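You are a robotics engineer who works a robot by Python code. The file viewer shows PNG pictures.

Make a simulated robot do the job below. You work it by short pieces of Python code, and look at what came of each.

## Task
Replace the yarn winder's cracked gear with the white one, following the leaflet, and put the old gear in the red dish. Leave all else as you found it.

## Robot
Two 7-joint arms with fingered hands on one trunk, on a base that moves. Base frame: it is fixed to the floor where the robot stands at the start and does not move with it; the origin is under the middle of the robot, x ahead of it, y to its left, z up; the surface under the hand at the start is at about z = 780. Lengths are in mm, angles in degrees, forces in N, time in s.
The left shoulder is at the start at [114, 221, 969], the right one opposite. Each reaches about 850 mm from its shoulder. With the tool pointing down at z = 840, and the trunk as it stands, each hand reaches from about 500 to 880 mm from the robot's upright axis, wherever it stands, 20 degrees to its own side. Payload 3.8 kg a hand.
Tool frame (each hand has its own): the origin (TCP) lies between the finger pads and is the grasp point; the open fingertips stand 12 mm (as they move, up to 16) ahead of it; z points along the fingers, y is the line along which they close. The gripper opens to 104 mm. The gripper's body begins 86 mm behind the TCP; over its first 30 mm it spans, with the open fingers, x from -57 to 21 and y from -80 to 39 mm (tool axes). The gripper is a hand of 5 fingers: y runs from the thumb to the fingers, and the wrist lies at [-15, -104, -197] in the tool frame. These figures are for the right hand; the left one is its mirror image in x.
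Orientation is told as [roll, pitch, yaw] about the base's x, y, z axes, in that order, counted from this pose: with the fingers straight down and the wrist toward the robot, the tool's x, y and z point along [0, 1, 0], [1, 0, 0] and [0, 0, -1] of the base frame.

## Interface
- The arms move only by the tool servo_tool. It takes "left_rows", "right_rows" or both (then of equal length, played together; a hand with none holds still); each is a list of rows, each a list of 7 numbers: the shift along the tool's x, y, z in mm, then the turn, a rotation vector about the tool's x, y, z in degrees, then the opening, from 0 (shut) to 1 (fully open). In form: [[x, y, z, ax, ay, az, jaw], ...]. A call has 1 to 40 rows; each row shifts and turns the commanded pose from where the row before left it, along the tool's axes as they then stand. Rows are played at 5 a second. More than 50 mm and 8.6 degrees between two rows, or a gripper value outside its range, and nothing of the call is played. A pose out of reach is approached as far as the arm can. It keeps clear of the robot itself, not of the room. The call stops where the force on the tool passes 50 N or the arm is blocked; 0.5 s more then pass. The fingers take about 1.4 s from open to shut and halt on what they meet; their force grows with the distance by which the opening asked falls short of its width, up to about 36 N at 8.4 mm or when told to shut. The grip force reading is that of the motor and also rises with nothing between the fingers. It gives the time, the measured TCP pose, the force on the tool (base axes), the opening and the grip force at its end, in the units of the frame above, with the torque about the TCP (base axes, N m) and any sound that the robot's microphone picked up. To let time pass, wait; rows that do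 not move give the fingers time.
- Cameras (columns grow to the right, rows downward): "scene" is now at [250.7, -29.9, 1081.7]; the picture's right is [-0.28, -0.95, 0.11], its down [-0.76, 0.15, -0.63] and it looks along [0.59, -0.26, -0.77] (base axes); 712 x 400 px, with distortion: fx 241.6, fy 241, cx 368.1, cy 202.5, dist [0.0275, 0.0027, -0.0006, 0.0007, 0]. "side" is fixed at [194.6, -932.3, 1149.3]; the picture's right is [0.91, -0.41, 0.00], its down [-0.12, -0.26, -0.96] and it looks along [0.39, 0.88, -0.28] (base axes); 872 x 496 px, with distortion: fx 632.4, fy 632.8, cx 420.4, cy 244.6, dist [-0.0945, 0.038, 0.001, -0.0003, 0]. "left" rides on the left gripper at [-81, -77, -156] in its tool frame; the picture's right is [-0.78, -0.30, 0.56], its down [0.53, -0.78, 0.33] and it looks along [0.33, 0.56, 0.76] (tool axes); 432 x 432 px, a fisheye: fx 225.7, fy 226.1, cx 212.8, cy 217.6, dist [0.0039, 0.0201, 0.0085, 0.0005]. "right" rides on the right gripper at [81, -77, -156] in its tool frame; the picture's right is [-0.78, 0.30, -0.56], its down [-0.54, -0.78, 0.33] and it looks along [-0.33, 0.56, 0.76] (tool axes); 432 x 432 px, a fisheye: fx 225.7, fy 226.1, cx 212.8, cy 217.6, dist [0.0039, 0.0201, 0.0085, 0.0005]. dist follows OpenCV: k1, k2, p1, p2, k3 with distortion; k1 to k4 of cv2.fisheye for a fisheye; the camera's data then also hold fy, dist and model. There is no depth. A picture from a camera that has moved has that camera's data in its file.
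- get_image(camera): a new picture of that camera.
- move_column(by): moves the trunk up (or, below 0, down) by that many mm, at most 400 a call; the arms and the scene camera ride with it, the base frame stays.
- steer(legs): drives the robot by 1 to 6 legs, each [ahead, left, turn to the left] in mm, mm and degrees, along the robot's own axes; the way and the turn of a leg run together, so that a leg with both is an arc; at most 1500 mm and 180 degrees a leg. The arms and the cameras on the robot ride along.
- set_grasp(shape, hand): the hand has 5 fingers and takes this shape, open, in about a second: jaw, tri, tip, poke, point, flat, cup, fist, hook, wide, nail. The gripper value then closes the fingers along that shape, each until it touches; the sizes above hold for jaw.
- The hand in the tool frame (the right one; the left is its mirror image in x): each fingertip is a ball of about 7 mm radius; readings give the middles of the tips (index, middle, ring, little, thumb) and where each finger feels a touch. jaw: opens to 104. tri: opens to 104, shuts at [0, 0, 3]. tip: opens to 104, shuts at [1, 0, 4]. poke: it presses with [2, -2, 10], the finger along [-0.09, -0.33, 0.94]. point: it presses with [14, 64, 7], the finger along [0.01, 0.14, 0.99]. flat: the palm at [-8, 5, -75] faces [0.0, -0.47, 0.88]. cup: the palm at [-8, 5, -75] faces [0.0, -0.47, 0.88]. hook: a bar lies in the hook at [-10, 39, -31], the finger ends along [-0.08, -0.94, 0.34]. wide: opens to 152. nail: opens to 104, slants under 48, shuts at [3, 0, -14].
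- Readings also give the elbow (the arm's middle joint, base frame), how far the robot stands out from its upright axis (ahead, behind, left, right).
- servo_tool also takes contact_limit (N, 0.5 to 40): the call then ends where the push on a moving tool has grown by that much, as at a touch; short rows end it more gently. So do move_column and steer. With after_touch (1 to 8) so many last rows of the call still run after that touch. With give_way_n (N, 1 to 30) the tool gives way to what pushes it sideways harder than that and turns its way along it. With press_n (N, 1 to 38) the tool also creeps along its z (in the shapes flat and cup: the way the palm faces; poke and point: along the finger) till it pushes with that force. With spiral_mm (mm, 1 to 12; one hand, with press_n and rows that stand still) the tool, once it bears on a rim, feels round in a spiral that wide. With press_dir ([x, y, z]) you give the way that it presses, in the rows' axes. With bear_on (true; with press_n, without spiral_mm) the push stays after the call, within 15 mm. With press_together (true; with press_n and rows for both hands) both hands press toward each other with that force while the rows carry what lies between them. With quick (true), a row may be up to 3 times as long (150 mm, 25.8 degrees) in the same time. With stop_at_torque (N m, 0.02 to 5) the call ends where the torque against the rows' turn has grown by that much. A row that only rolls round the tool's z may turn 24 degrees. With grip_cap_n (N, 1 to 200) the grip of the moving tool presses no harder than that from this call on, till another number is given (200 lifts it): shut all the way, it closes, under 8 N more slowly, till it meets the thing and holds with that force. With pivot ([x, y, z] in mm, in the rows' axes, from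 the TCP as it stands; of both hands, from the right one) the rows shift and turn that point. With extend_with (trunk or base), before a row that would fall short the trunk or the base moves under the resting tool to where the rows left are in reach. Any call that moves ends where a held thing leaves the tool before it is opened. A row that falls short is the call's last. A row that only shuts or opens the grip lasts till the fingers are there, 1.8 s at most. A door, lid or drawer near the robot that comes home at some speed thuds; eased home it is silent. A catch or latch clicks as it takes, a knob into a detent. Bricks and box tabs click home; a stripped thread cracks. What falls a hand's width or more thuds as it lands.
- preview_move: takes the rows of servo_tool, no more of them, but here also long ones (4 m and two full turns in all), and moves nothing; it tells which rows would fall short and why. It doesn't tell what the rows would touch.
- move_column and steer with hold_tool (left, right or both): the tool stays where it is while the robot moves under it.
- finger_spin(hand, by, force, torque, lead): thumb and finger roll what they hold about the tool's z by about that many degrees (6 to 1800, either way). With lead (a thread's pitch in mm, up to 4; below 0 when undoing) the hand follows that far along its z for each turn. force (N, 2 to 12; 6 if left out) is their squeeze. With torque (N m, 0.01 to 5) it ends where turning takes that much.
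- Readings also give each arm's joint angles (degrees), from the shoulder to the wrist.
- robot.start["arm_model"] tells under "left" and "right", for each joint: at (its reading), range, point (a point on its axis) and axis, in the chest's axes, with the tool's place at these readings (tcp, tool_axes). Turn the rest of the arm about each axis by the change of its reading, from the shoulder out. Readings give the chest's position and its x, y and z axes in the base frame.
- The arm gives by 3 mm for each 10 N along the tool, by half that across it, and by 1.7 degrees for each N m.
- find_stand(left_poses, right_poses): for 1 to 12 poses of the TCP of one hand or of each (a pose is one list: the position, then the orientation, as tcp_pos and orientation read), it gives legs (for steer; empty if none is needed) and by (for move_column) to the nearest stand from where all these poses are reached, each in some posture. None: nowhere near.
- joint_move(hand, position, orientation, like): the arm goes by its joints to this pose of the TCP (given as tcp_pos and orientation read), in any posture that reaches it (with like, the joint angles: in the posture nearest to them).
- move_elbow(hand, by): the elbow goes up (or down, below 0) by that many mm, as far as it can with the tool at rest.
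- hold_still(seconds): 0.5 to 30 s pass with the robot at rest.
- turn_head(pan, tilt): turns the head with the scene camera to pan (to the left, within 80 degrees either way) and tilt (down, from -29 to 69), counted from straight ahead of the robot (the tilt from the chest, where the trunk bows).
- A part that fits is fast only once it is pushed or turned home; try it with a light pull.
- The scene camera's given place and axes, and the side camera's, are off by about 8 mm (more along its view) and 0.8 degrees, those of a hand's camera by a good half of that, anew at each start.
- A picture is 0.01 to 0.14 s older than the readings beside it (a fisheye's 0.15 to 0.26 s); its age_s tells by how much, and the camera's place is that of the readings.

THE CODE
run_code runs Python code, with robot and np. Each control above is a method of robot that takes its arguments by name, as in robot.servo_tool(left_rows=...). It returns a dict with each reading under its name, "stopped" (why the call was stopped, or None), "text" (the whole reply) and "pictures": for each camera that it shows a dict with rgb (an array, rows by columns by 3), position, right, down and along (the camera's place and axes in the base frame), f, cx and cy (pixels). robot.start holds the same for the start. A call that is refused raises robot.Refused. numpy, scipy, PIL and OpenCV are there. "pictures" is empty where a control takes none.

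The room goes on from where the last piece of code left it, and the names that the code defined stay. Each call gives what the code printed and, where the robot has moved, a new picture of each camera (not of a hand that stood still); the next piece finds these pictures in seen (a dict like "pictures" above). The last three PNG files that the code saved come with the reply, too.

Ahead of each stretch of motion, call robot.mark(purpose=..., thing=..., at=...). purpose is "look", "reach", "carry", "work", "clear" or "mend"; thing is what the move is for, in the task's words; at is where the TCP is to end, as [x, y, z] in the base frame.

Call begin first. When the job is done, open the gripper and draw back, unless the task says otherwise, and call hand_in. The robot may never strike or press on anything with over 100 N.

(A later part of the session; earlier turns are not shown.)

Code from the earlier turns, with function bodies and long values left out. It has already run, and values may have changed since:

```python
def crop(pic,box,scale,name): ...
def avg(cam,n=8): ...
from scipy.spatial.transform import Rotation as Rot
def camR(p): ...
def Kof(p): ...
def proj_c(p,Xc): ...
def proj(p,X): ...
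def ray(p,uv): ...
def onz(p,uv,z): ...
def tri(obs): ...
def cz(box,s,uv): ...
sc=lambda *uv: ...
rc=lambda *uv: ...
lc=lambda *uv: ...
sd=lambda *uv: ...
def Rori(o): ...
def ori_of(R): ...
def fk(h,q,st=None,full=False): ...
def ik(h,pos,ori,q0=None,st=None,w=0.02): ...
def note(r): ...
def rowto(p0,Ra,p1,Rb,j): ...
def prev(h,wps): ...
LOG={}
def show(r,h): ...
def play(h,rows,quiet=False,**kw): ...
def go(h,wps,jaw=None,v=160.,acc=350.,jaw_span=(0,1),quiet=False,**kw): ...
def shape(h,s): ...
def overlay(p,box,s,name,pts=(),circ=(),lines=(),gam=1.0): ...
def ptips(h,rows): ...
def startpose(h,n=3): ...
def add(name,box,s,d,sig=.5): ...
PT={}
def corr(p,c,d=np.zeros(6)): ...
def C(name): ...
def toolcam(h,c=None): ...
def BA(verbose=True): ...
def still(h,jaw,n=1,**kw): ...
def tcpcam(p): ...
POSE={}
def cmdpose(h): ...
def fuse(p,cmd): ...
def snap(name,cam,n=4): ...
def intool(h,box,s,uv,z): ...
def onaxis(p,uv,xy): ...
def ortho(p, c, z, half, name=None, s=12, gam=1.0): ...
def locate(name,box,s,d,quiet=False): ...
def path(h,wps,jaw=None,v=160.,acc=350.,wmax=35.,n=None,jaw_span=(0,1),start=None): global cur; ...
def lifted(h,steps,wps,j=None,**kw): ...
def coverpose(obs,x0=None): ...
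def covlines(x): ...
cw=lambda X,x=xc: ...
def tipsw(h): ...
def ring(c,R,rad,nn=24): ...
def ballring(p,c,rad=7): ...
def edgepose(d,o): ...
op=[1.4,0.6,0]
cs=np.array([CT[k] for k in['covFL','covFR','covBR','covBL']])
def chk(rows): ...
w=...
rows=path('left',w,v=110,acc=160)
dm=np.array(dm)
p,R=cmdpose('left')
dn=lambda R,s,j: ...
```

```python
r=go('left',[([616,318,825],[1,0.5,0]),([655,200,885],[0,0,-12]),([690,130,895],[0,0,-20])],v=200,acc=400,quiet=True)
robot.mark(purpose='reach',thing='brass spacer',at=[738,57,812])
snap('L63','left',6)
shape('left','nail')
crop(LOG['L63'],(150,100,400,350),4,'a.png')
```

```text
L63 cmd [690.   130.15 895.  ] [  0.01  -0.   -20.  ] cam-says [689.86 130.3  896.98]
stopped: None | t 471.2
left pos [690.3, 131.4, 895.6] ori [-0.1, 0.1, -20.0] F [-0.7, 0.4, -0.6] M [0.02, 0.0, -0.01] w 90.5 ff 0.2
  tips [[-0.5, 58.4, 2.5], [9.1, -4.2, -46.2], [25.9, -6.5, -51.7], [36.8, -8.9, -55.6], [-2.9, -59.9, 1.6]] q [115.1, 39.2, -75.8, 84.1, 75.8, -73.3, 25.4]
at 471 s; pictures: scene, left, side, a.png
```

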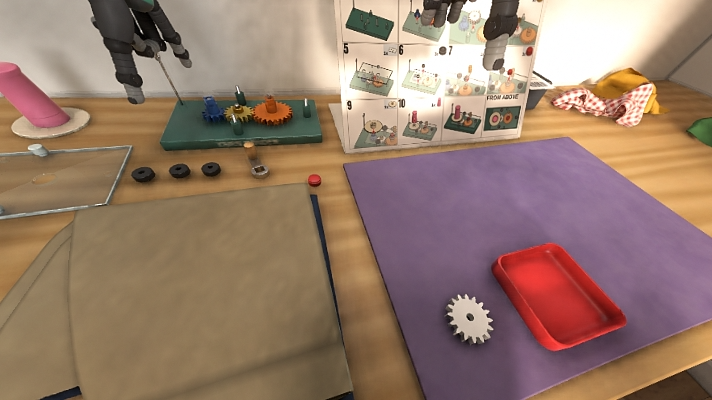

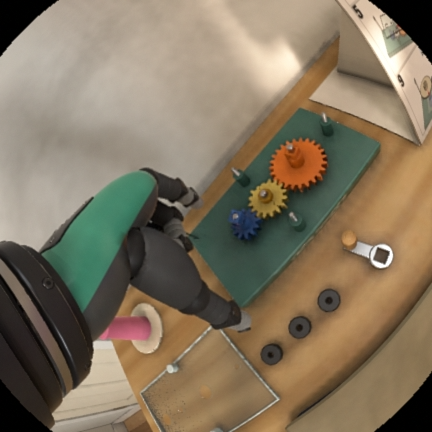

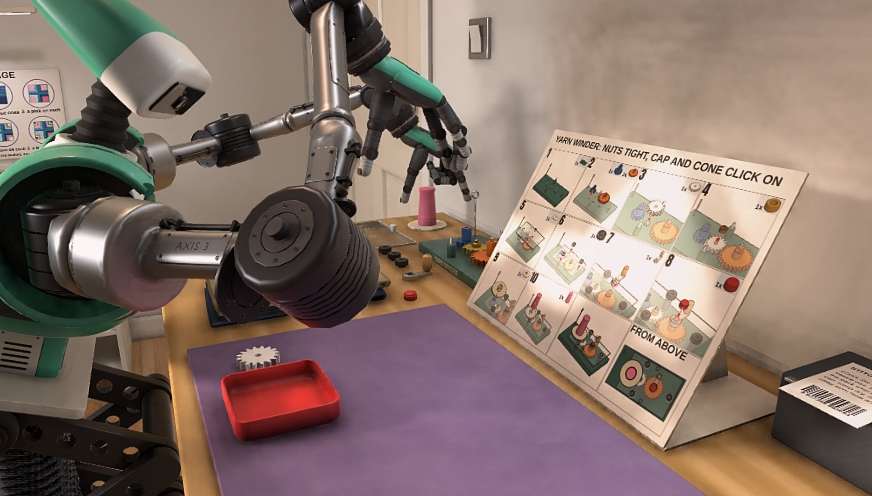

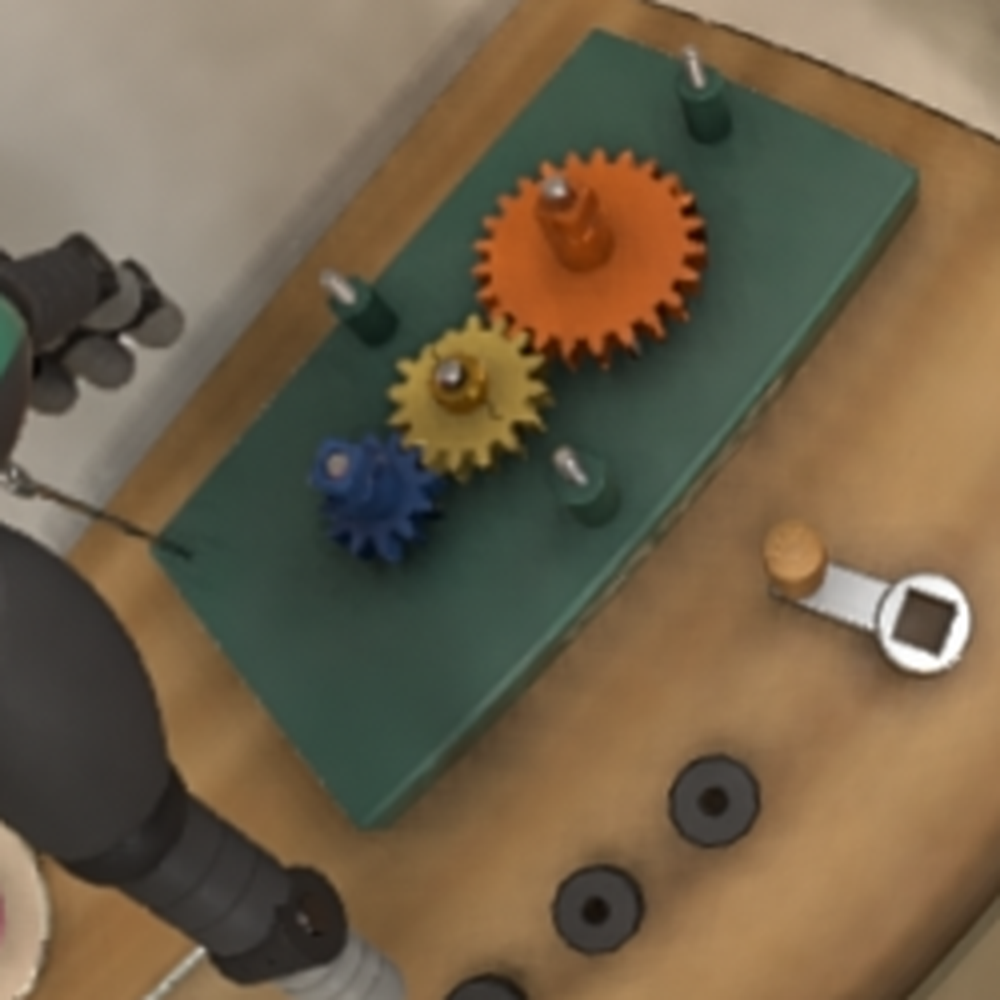

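```python
b=(150,100,400,350)
locate('L63',b,4,{'pinO':(555,189),'studF':(565,459),'studR':(689,54),'pinBlue':(337,465),'baseFR':(916,172),'baseFL':(361,820)})
bs=(190,75,320,145);bd=(440,215,510,275)
print(tri([(C('L63'),cz(b,4,(449,374))),(C('S62'),cz(bs,8,(372,235))),(C('D62'),cz(bd,14,(507,347)))]))
print('pinO',tri([(C('L63'),cz(b,4,(555,189))),(C('S62'),cz(bs,8,(627,157))),(C('D62'),cz(bd,14,(722,318)))]),PT['pinO'])
print('studF',tri([(C('L63'),cz(b,4,(565,459))),(C('S62'),cz(bs,8,(341,315))),(C('D62'),cz(bd,14,(153,316)))]),PT['studF'])
I=np.array([737.7,56.8])
cir=[((*I,811),26),((*I,817),8.6),((*I,811),8.6),((*I,826),3.5),((735.7,-3,811),39),((738.9,98.2,811),20)]
overlay(C('L63'),(230,160,310,240),13,'a.png',circ=cir)
overlay(C('D62'),bd,14,'b.png',circ=cir,pts=[PT['pinO'],PT['studF']])
ortho(C('L63'),(737,45),811,85,'c.png',s=6);
```

```text
L63 shift [-1.03  0.16  0.17  0.03  0.08 -0.01] res px [ 0.  -0.1 -0.8 -0.2 -0.2 -0.3  0.2 -0.9  0.4  0.8  0.7  1.1]
  true TCP [688.69 130.66 895.8 ] [ -0.08   0.13 -20.08]  minus cmd [-1.31  0.51  0.8 ]
(array([737.56,  56.96, 825.32]), [0.2, 0.6, 0.8])
pinO (array([735.48,  -2.79, 844.62]), [0.8, 0.2, 0.8]) [735.76  -3.02 845.62]
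studF (array([685.74,  58.23, 835.47]), [0.2, 0.3, 0.5]) [686.03  58.68 837.3 ]
at 471 s; pictures: a.png, b.png, c.png
```

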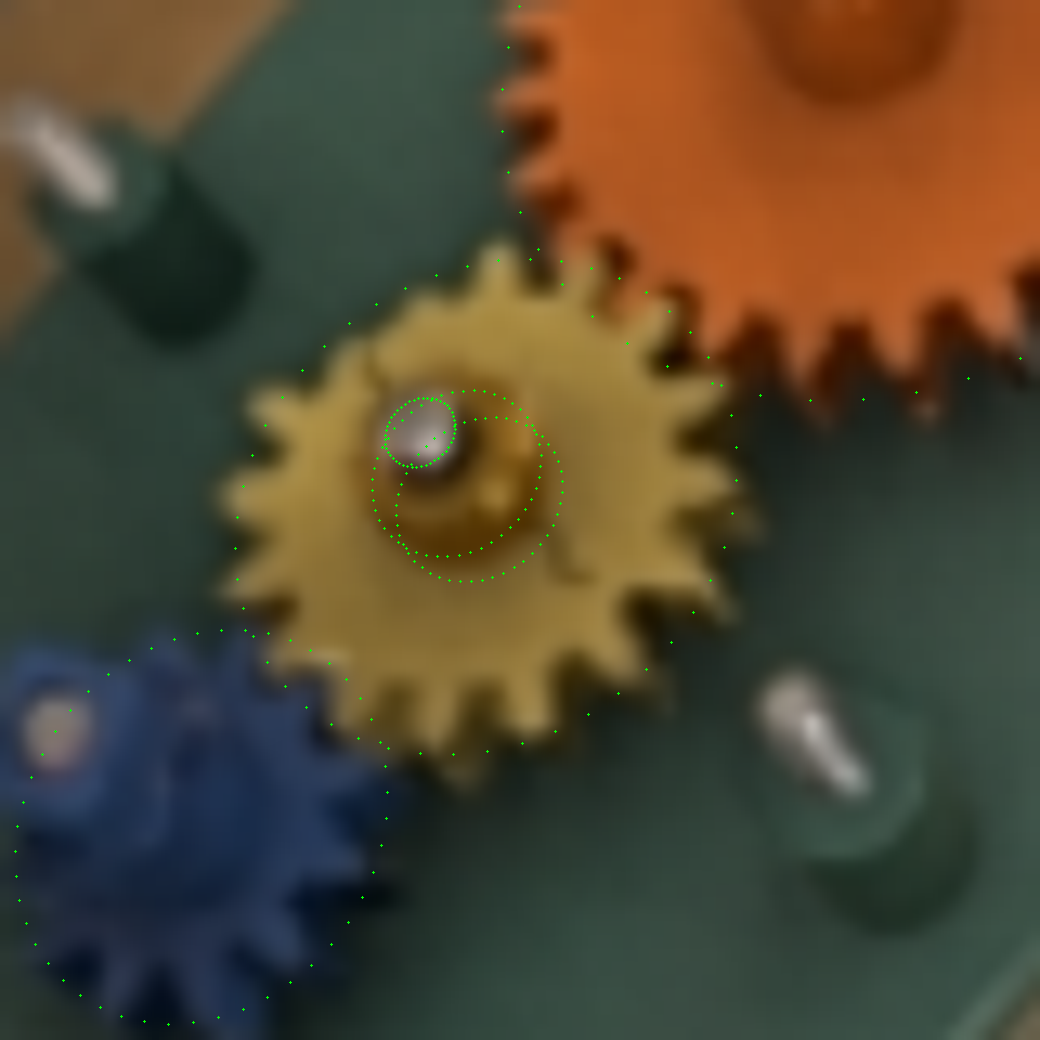

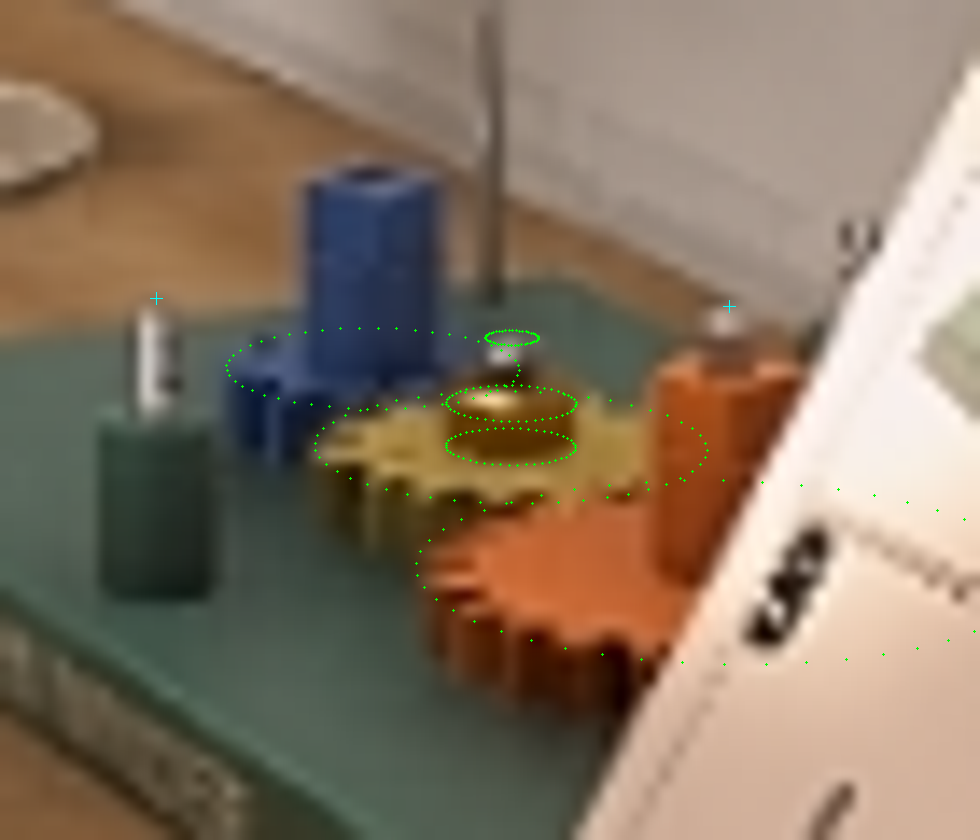

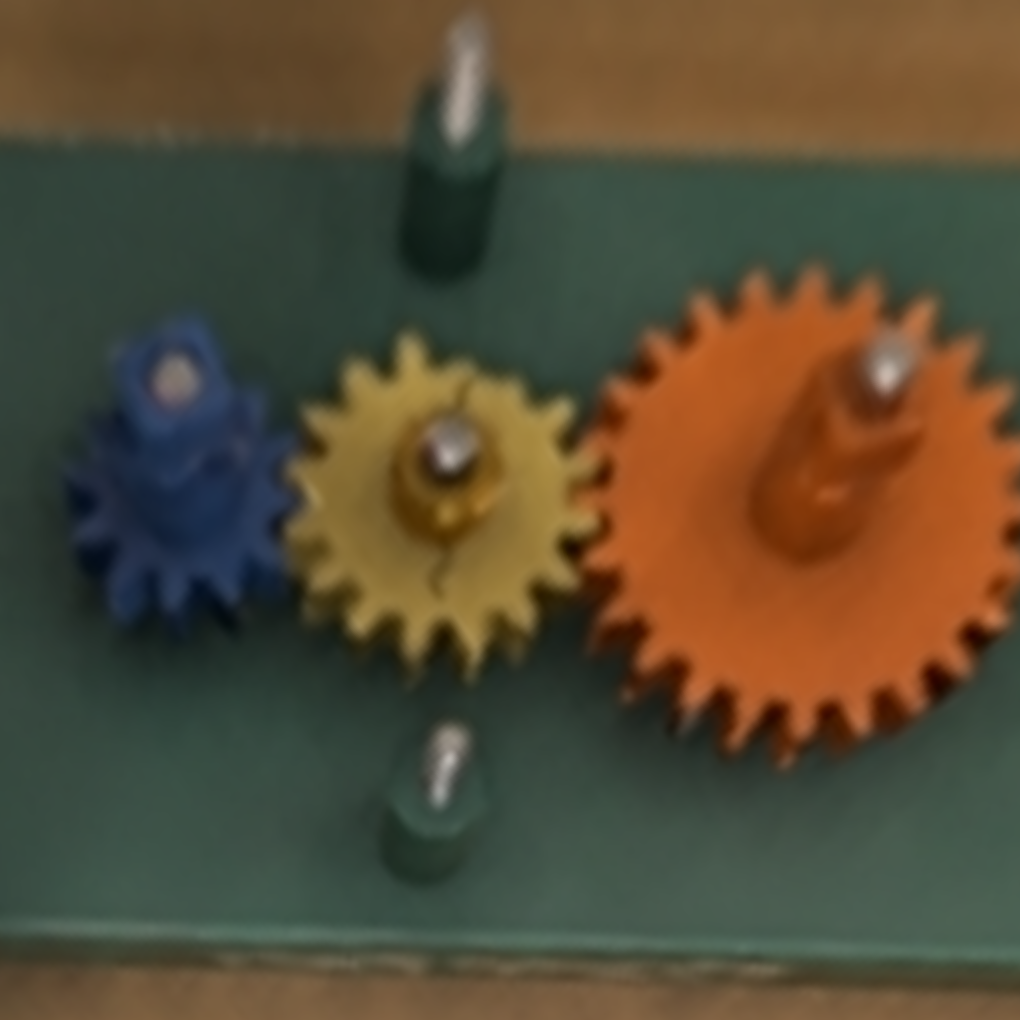

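```python
r=go('left',[([725,75,875],[0,0,-20]),([738.3,56.7,838],[0,0,-20])],jaw=0.28,v=110,jaw_span=(0,.8))
snap('L64','left',6);snap('D64','side',4);snap('S64','scene',4)
T=tipsw('left');print(T)
c=C('L64');b=(170,180,300,310);ls=ballring(c,T[0])+ballring(c,T[4])
overlay(c,b,8,'a.png',circ=[((*I,818),8.6),((*I,825.5),3.5)],lines=ls)
c=C('D64');overlay(c,bd,14,'b.png',lines=ballring(c,T[0])+ballring(c,T[4]))
```

```text
stopped: None | t 473.3
left pos [739.0, 55.6, 837.5] ori [-0.1, 0.1, -20.0] F [-1.1, -0.5, 0.2] M [-0.02, -0.03, -0.03] w 33.2 ff 0.0
  tips [[-1.8, 22.5, -14.0], [9.6, -3.4, -47.4], [24.7, -7.2, -56.2], [37.2, -7.3, -62.0], [-2.1, -25.5, -15.4]] q [111.6, 23.1, -79.7, 67.3, 70.9, -66.0, 25.8]
  > left joints allow a turn about the tool's z of: [50.0, -80.0]
L64 cmd [738.3   56.95 838.  ] [  0.01   0.   -20.  ] cam-says [738.74  56.59 835.47]
[[758.  48. 852.]
 [738.  67. 885.]
 [740.  83. 894.]
 [743.  94. 900.]
 [714.  64. 853.]]
at 473 s; pictures: scene, left, side, a.png, b.png
```

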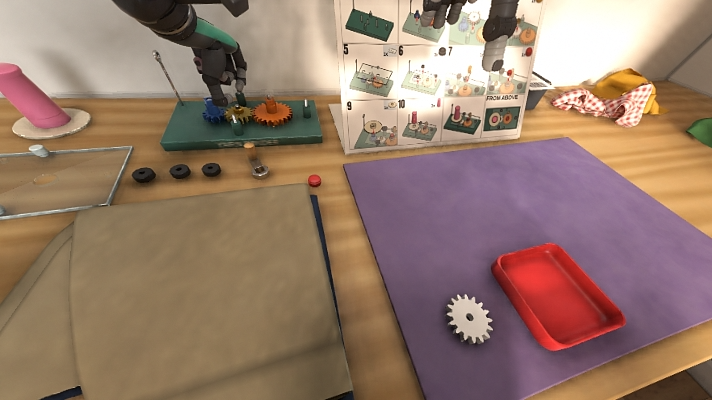

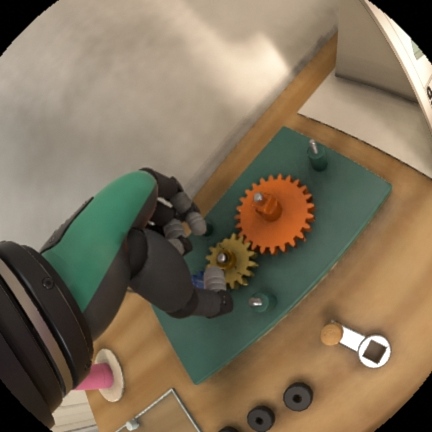

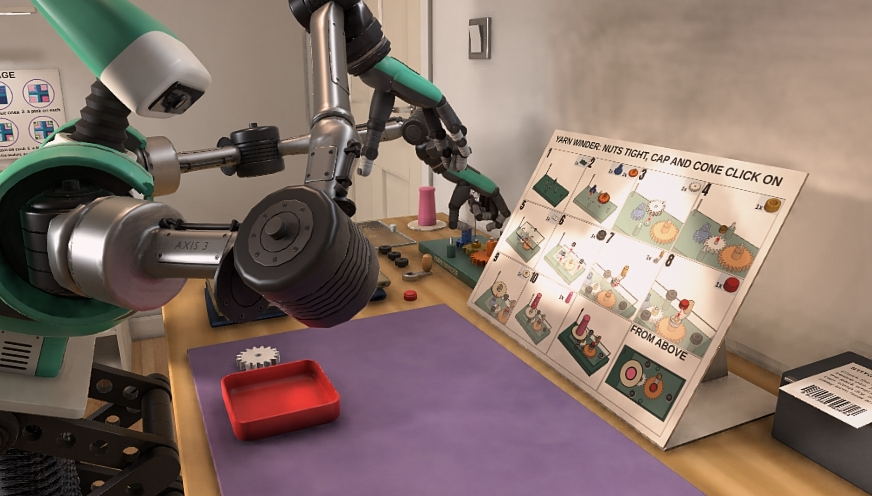

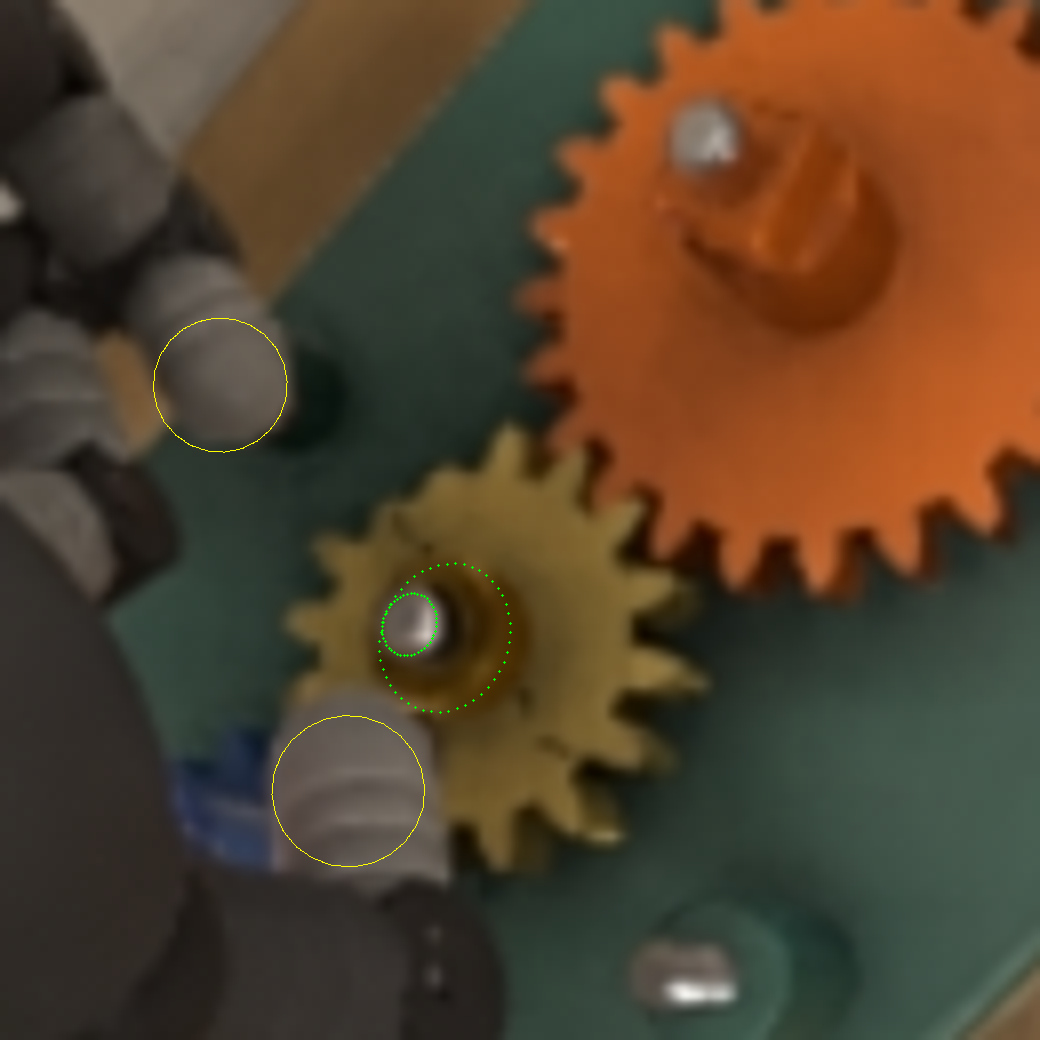

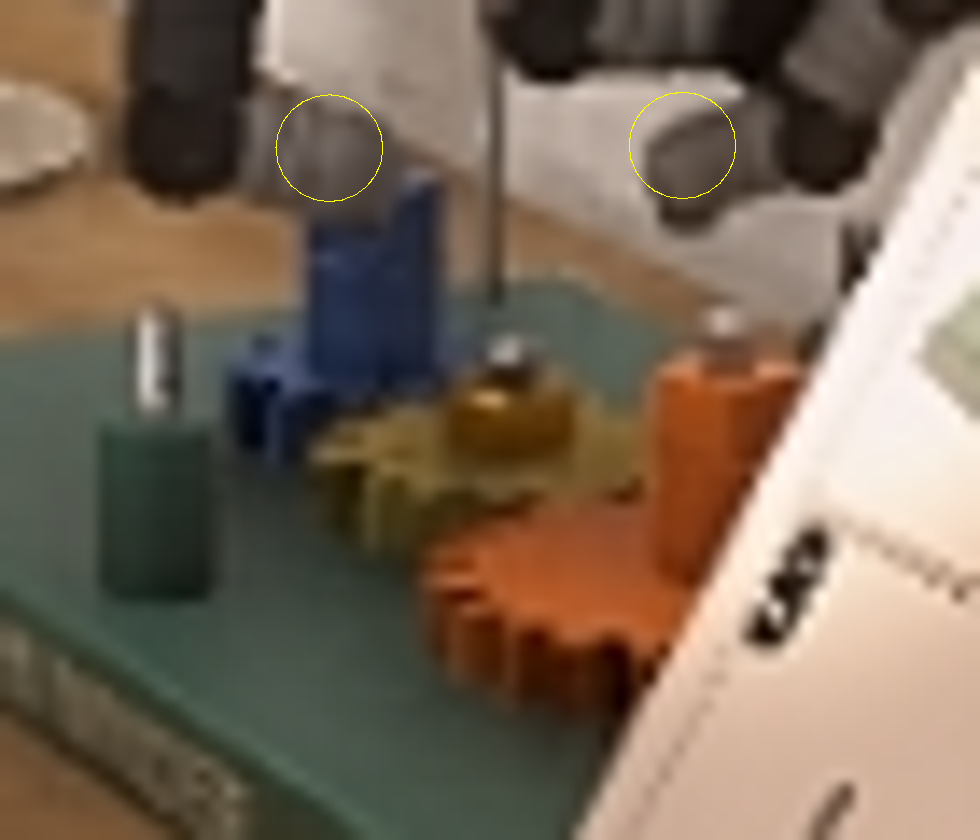

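```python
os_=[0,0,-36];Rs=Rori(os_);Ps=np.array([737.7,56.9,813])+Rs@np.array([2.3,1.0,0]);print(Ps)
r=go('left',[(Ps+[0,0,16],os_),(Ps,os_)],jaw=0.235,v=24,jaw_span=(0,.5),contact_limit=3)
snap('L65','left',6);snap('D65','side',4)
T=tipsw('left');print(T)
c=C('L65');b=(170,180,300,310);ls=ballring(c,T[0])+ballring(c,T[4])
overlay(c,b,8,'a.png',circ=[((*I,818),8.6),((*I,825.5),3.5)],lines=ls,gam=.7)
c=C('D65');overlay(c,bd,14,'b.png',gam=.7)
```

```text
[739.86  58.17 813.  ]
stopped: None | t 474.9
left pos [740.3, 59.1, 813.6] ori [0.0, 0.3, -35.9] F [-1.0, -0.5, 0.4] M [-0.03, -0.03, 0.0] w 25.6 ff 0.1
  tips [[-2.3, 18.6, -14.0], [9.6, -3.4, -47.4], [25.3, -7.5, -54.9], [36.4, -8.8, -61.5], [-2.4, -21.4, -15.8]] q [107.1, 22.9, -75.6, 62.2, 79.1, -62.8, 2.4]
  > left joints allow a turn about the tool's z of: [40.0, -100.0]
L65 cmd [739.8  58.2 813. ] [  0.01   0.01 -36.02] cam-says [740.03  59.54 814.26]
[[754.  45. 827.]
 [742.  68. 860.]
 [749.  83. 868.]
 [754.  93. 875.]
 [722.  69. 829.]]
at 475 s; pictures: scene, left, side, a.png, b.png
```

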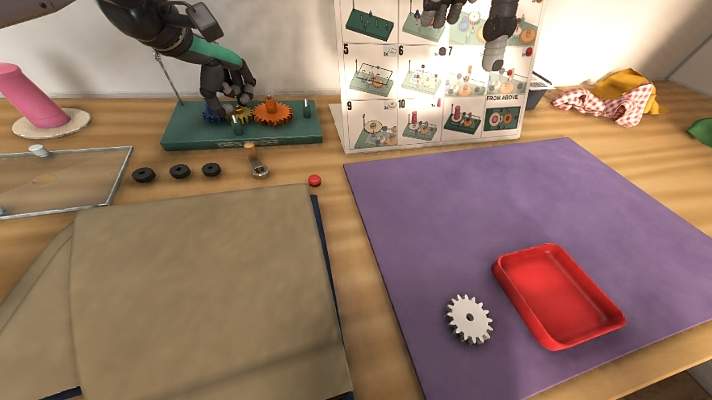

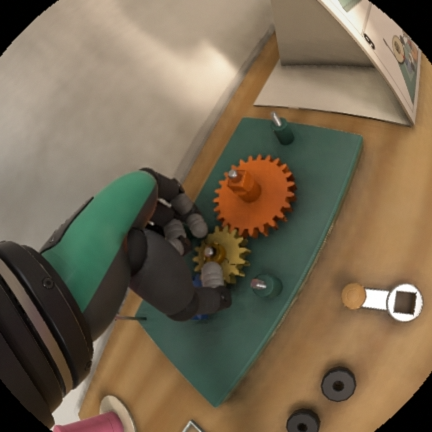

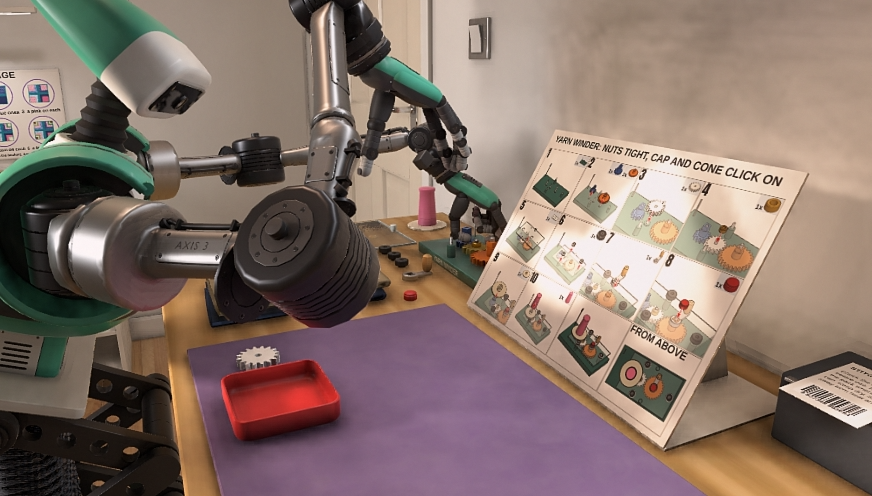

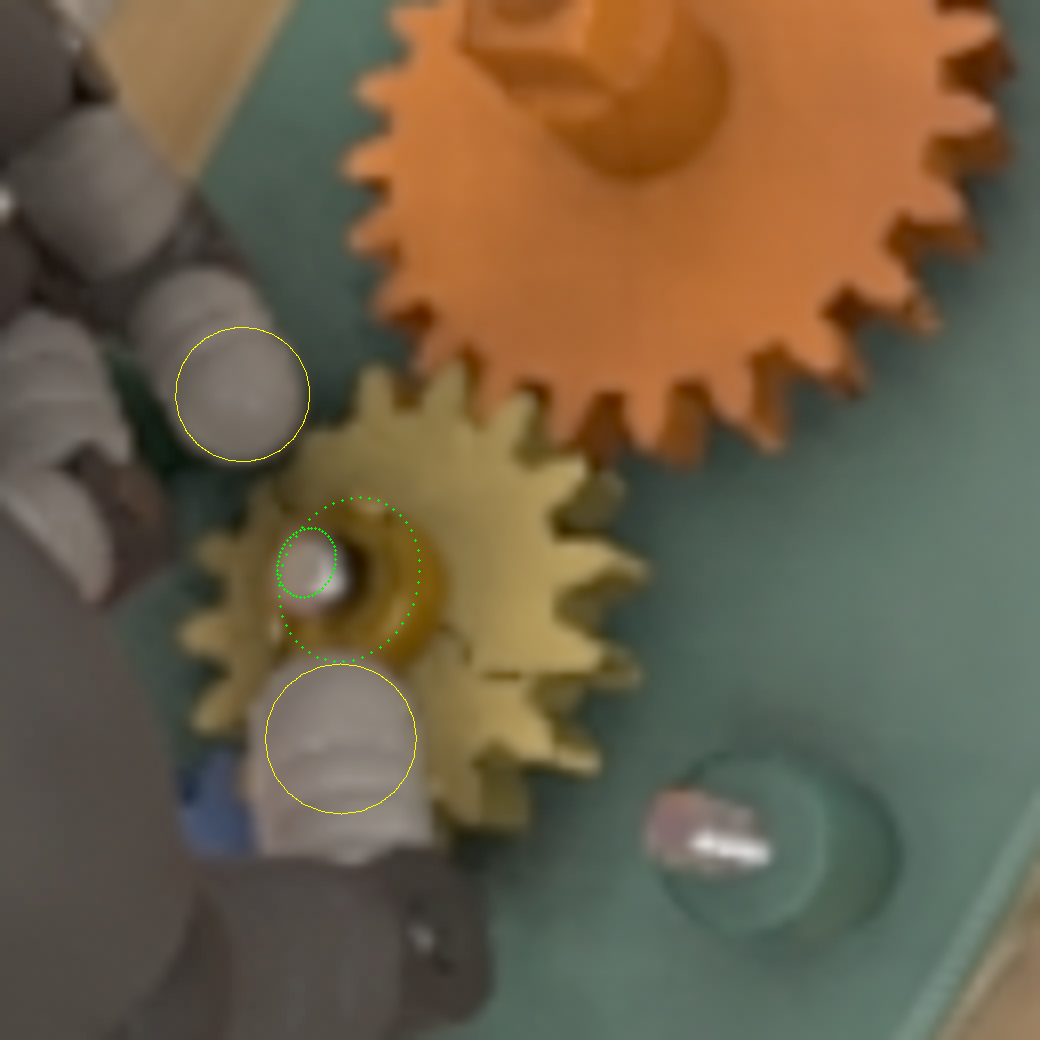

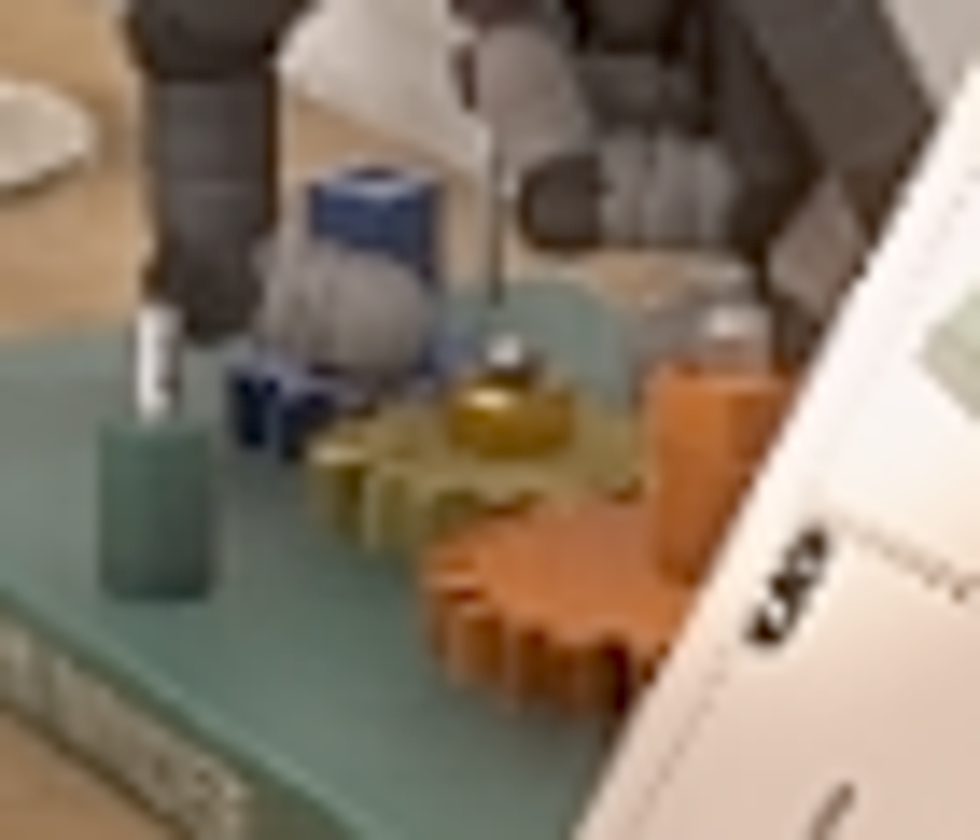

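```python
r=play('left',[[0,-0.7,1.5,0,0,0,.235]]+[[0,0,0,0,0,0,.235]]*5,press_n=3)
snap('L66','left',6);snap('D66','side',4)
overlay(C('L66'),b,8,'a.png',gam=.7);overlay(C('D66'),bd,14,'b.png',gam=.7)
```

```text
stopped: None | t 476.5
left pos [740.5, 58.1, 807.0] ori [0.0, 0.1, -35.8] F [0.2, 1.1, 3.8] M [-0.03, 0.02, 0.03] w 25.3 ff 0.1
  tips [[-2.8, 18.7, -13.9], [9.6, -3.4, -47.4], [25.3, -7.5, -54.9], [36.4, -8.8, -61.5], [-2.0, -21.2, -15.0]] q [106.3, 23.2, -75.7, 62.6, 78.7, -62.0, 2.6]
  > left_mean force: [0.18, 0.03, 0.88]
  > left_touch: [[-6.1, 14.6, -7.7], -, -, -, [-1.5, -20.8, -7.8]]
  > right_mean force: [-0.05, 0.19, 0.0]
  > left joints allow a turn about the tool's z of: [40.0, -100.0]
L66 cmd [739.8  59.  804. ] [  0.02   0.02 -36.01] cam-says [739.6   58.41 805.36]
at 477 s; pictures: scene, left, side, a.png, b.png
```

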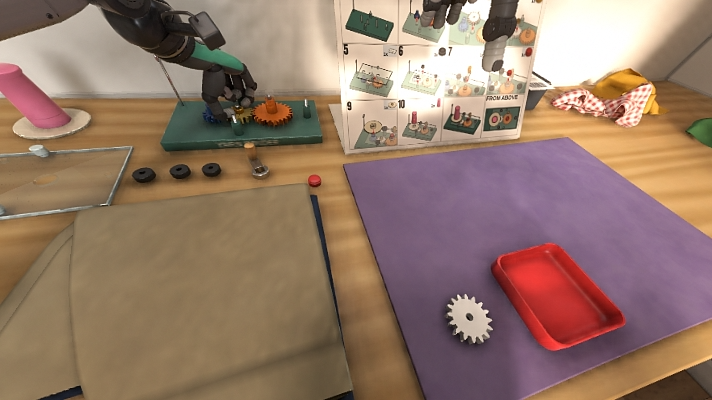

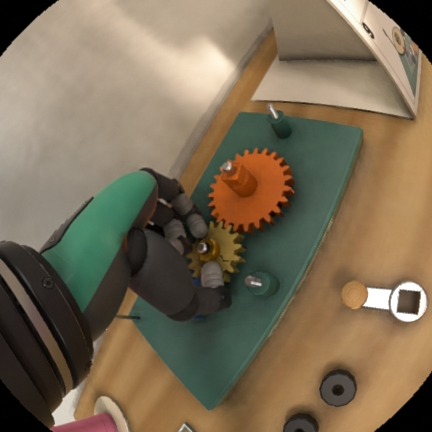

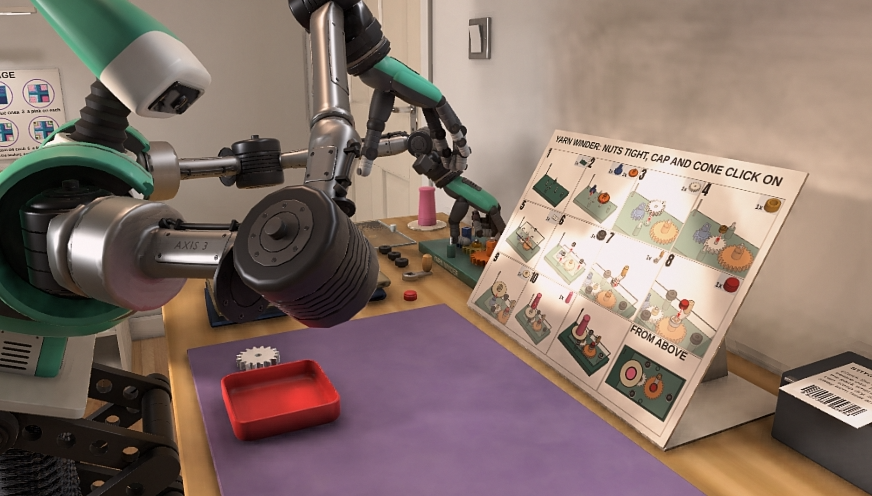

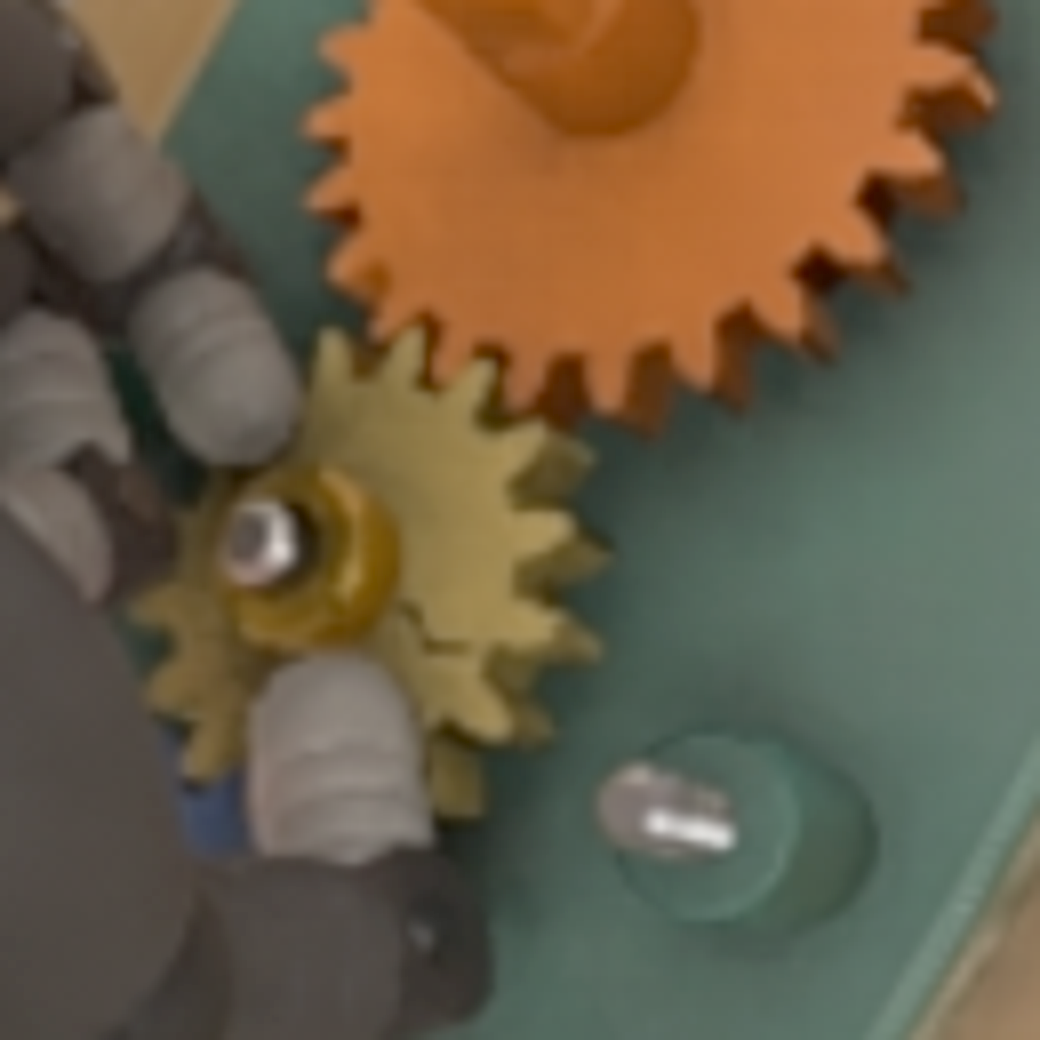

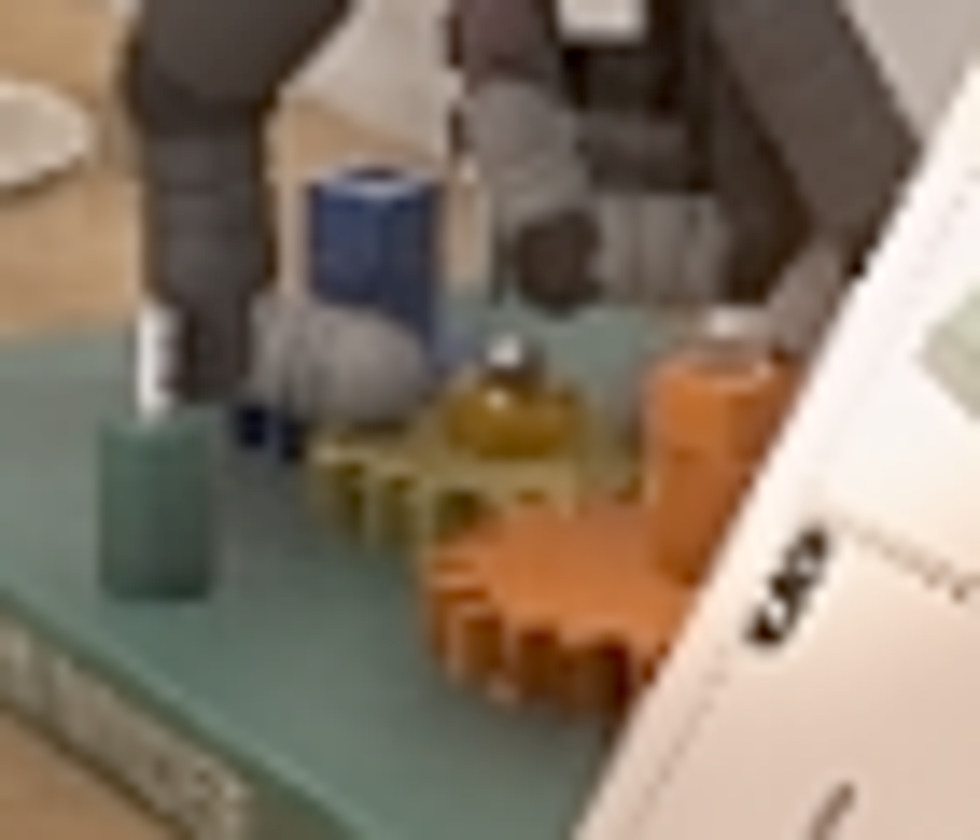

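```python
r=play('left',[[0,0,0,0,0,0,0]]*2,press_n=3,grip_cap_n=5)
snap('L67','left',6);snap('D67','side',4)
overlay(C('L67'),b,8,'a.png',gam=.7);overlay(C('D67'),bd,14,'b.png',gam=.7)
```

```text
stopped: None | t 477.5
left pos [740.2, 57.8, 806.6] ori [-0.2, 0.0, -35.8] F [0.0, 0.5, 1.9] M [-0.02, -0.02, 0.04] w 17.0 ff 5.2
  tips [[-3.1, 13.6, -14.8], [9.3, -4.3, -47.7], [25.6, -6.8, -55.5], [36.5, -8.5, -62.6], [-1.9, -15.7, -15.7]] q [106.2, 23.4, -75.6, 63.0, 78.6, -61.9, 2.8]
  > left_mean force: [0.85, -0.34, 3.27]
  > left_touch: [[-5.0, 12.3, -10.9], -, -, -, [-1.1, -12.2, -14.5]]
  > right_mean force: [-0.18, 0.02, -0.14]
  > left joints allow a turn about the tool's z of: [40.0, -100.0]
L67 cmd [739.85  58.95 804.  ] [  0.01   0.01 -36.01] cam-says [739.23  57.98 804.85]
at 478 s; pictures: scene, left, side, a.png, b.png
```

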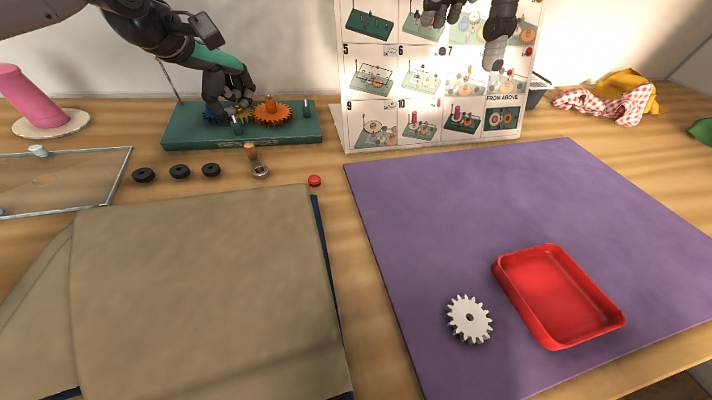

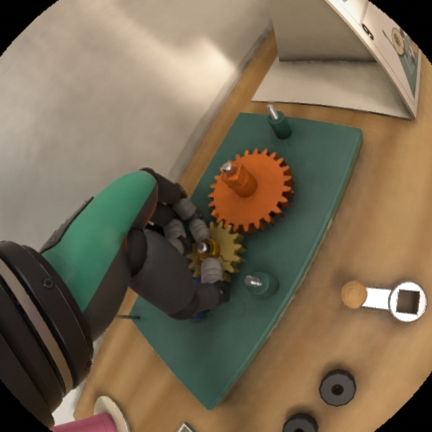

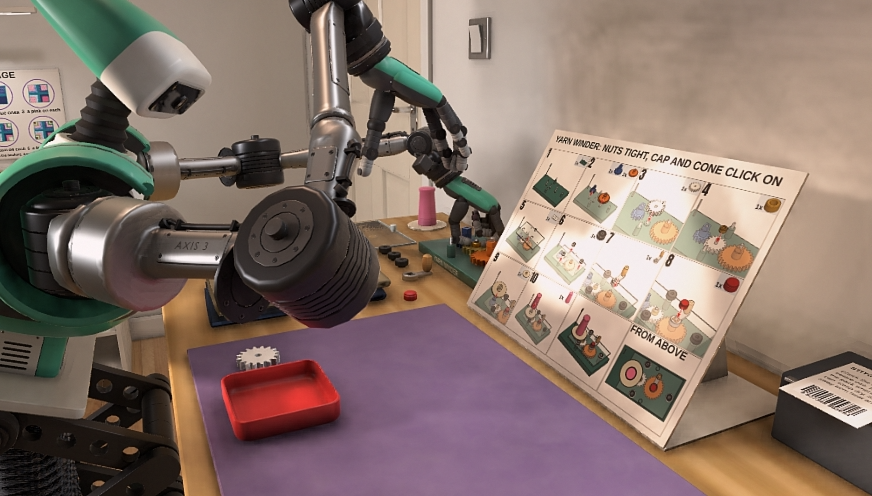

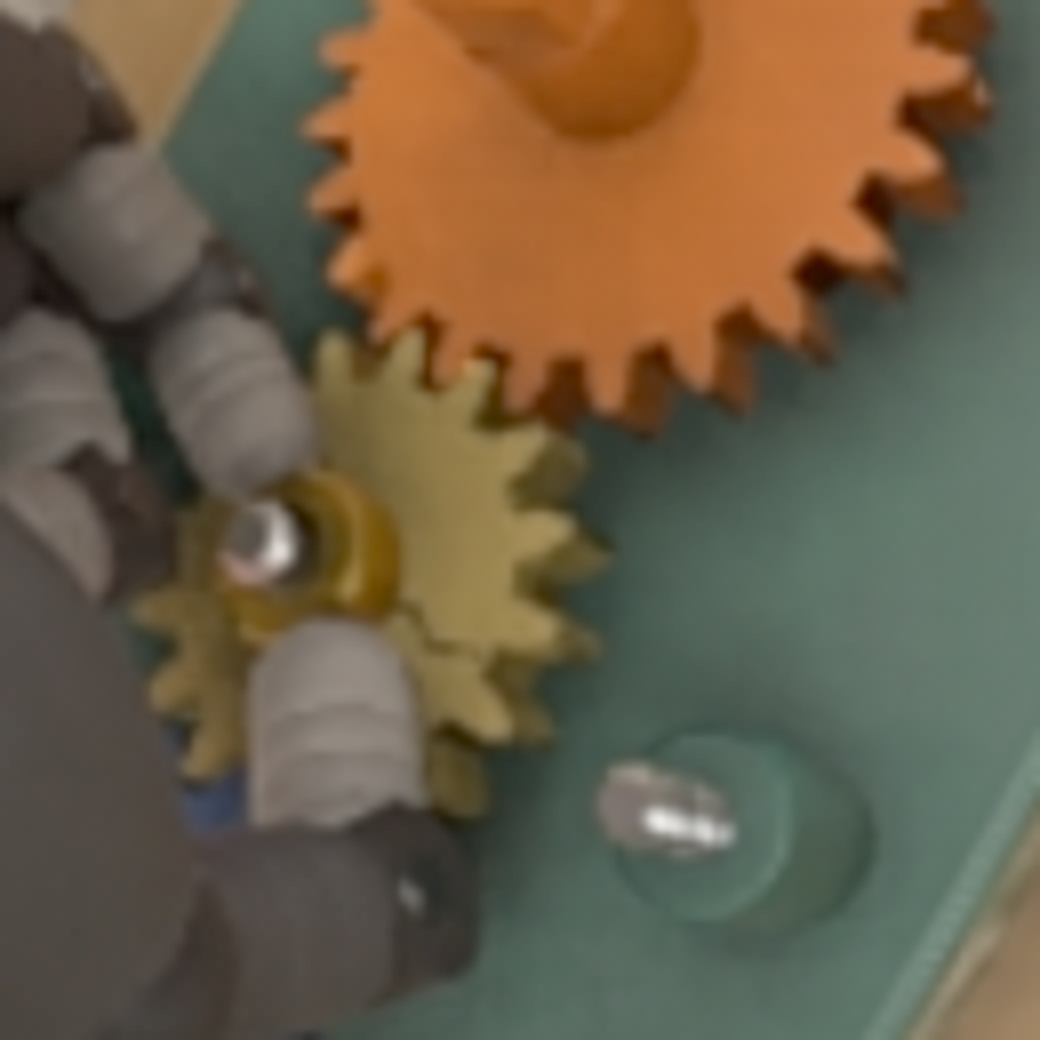

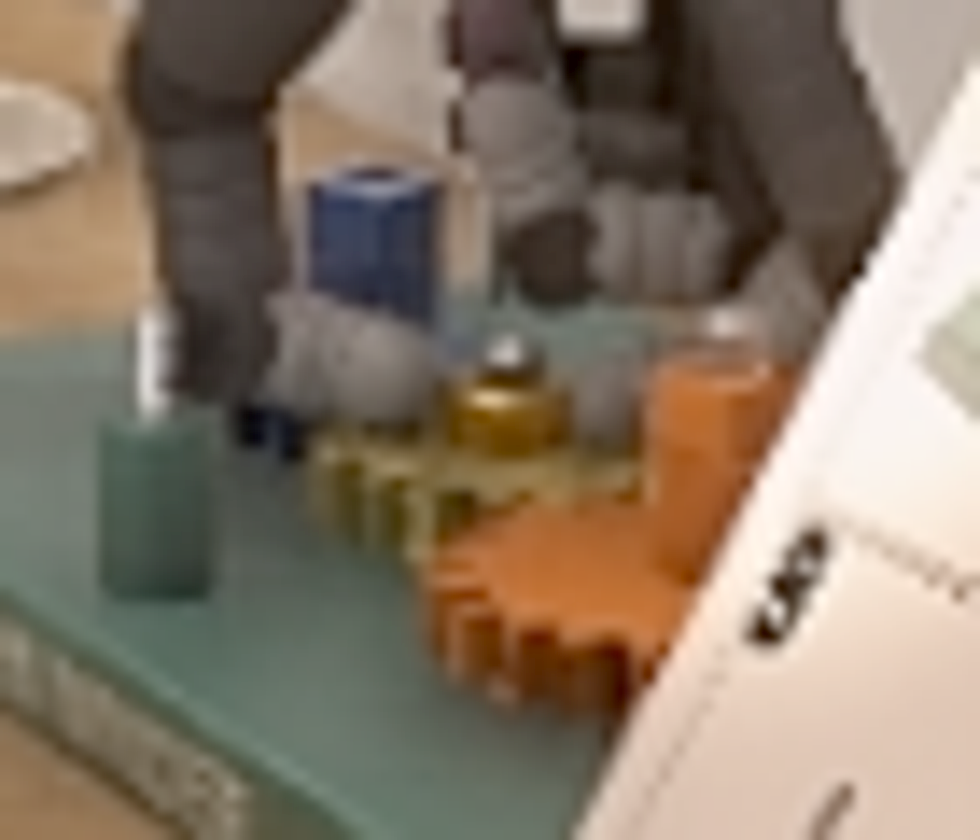

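```python
POSE['spacer']=cmdpose('left')
robot.mark(purpose='carry',thing='brass spacer',at=[690,200,860])
r=play('left',[[0,0,-4,0,0,0,0],[0,0,-5,0,0,0,0]])
snap('L68','left',6);snap('D68','side',4)
overlay(C('L68'),b,8,'a.png',gam=.7);overlay(C('D68'),bd,14,'b.png',gam=.7)
```

```text
stopped: None | t 478.3
left pos [740.3, 59.9, 813.3] ori [-0.1, 0.1, -35.8] F [-0.4, -0.5, -0.3] M [-0.02, 0.02, 0.01] w 13.7 ff 5.8
  tips [[-3.7, 13.4, -14.2], [9.2, -2.5, -56.4], [24.3, -7.1, -61.9], [37.0, -6.7, -67.3], [-2.9, -15.4, -16.0]] q [106.8, 23.2, -75.3, 62.7, 78.8, -62.8, 2.6]
  > left_touch: [[-3.2, 7.5, -14.7], -, -, -, [-1.9, -8.5, -14.2]]
  > left joints allow a turn about the tool's z of: [40.0, -100.0]
L68 cmd [739.85  58.95 813.  ] [  0.01   0.01 -36.01] cam-says [740.26  59.41 811.75]
at 478 s; pictures: scene, left, side, a.png, b.png
```

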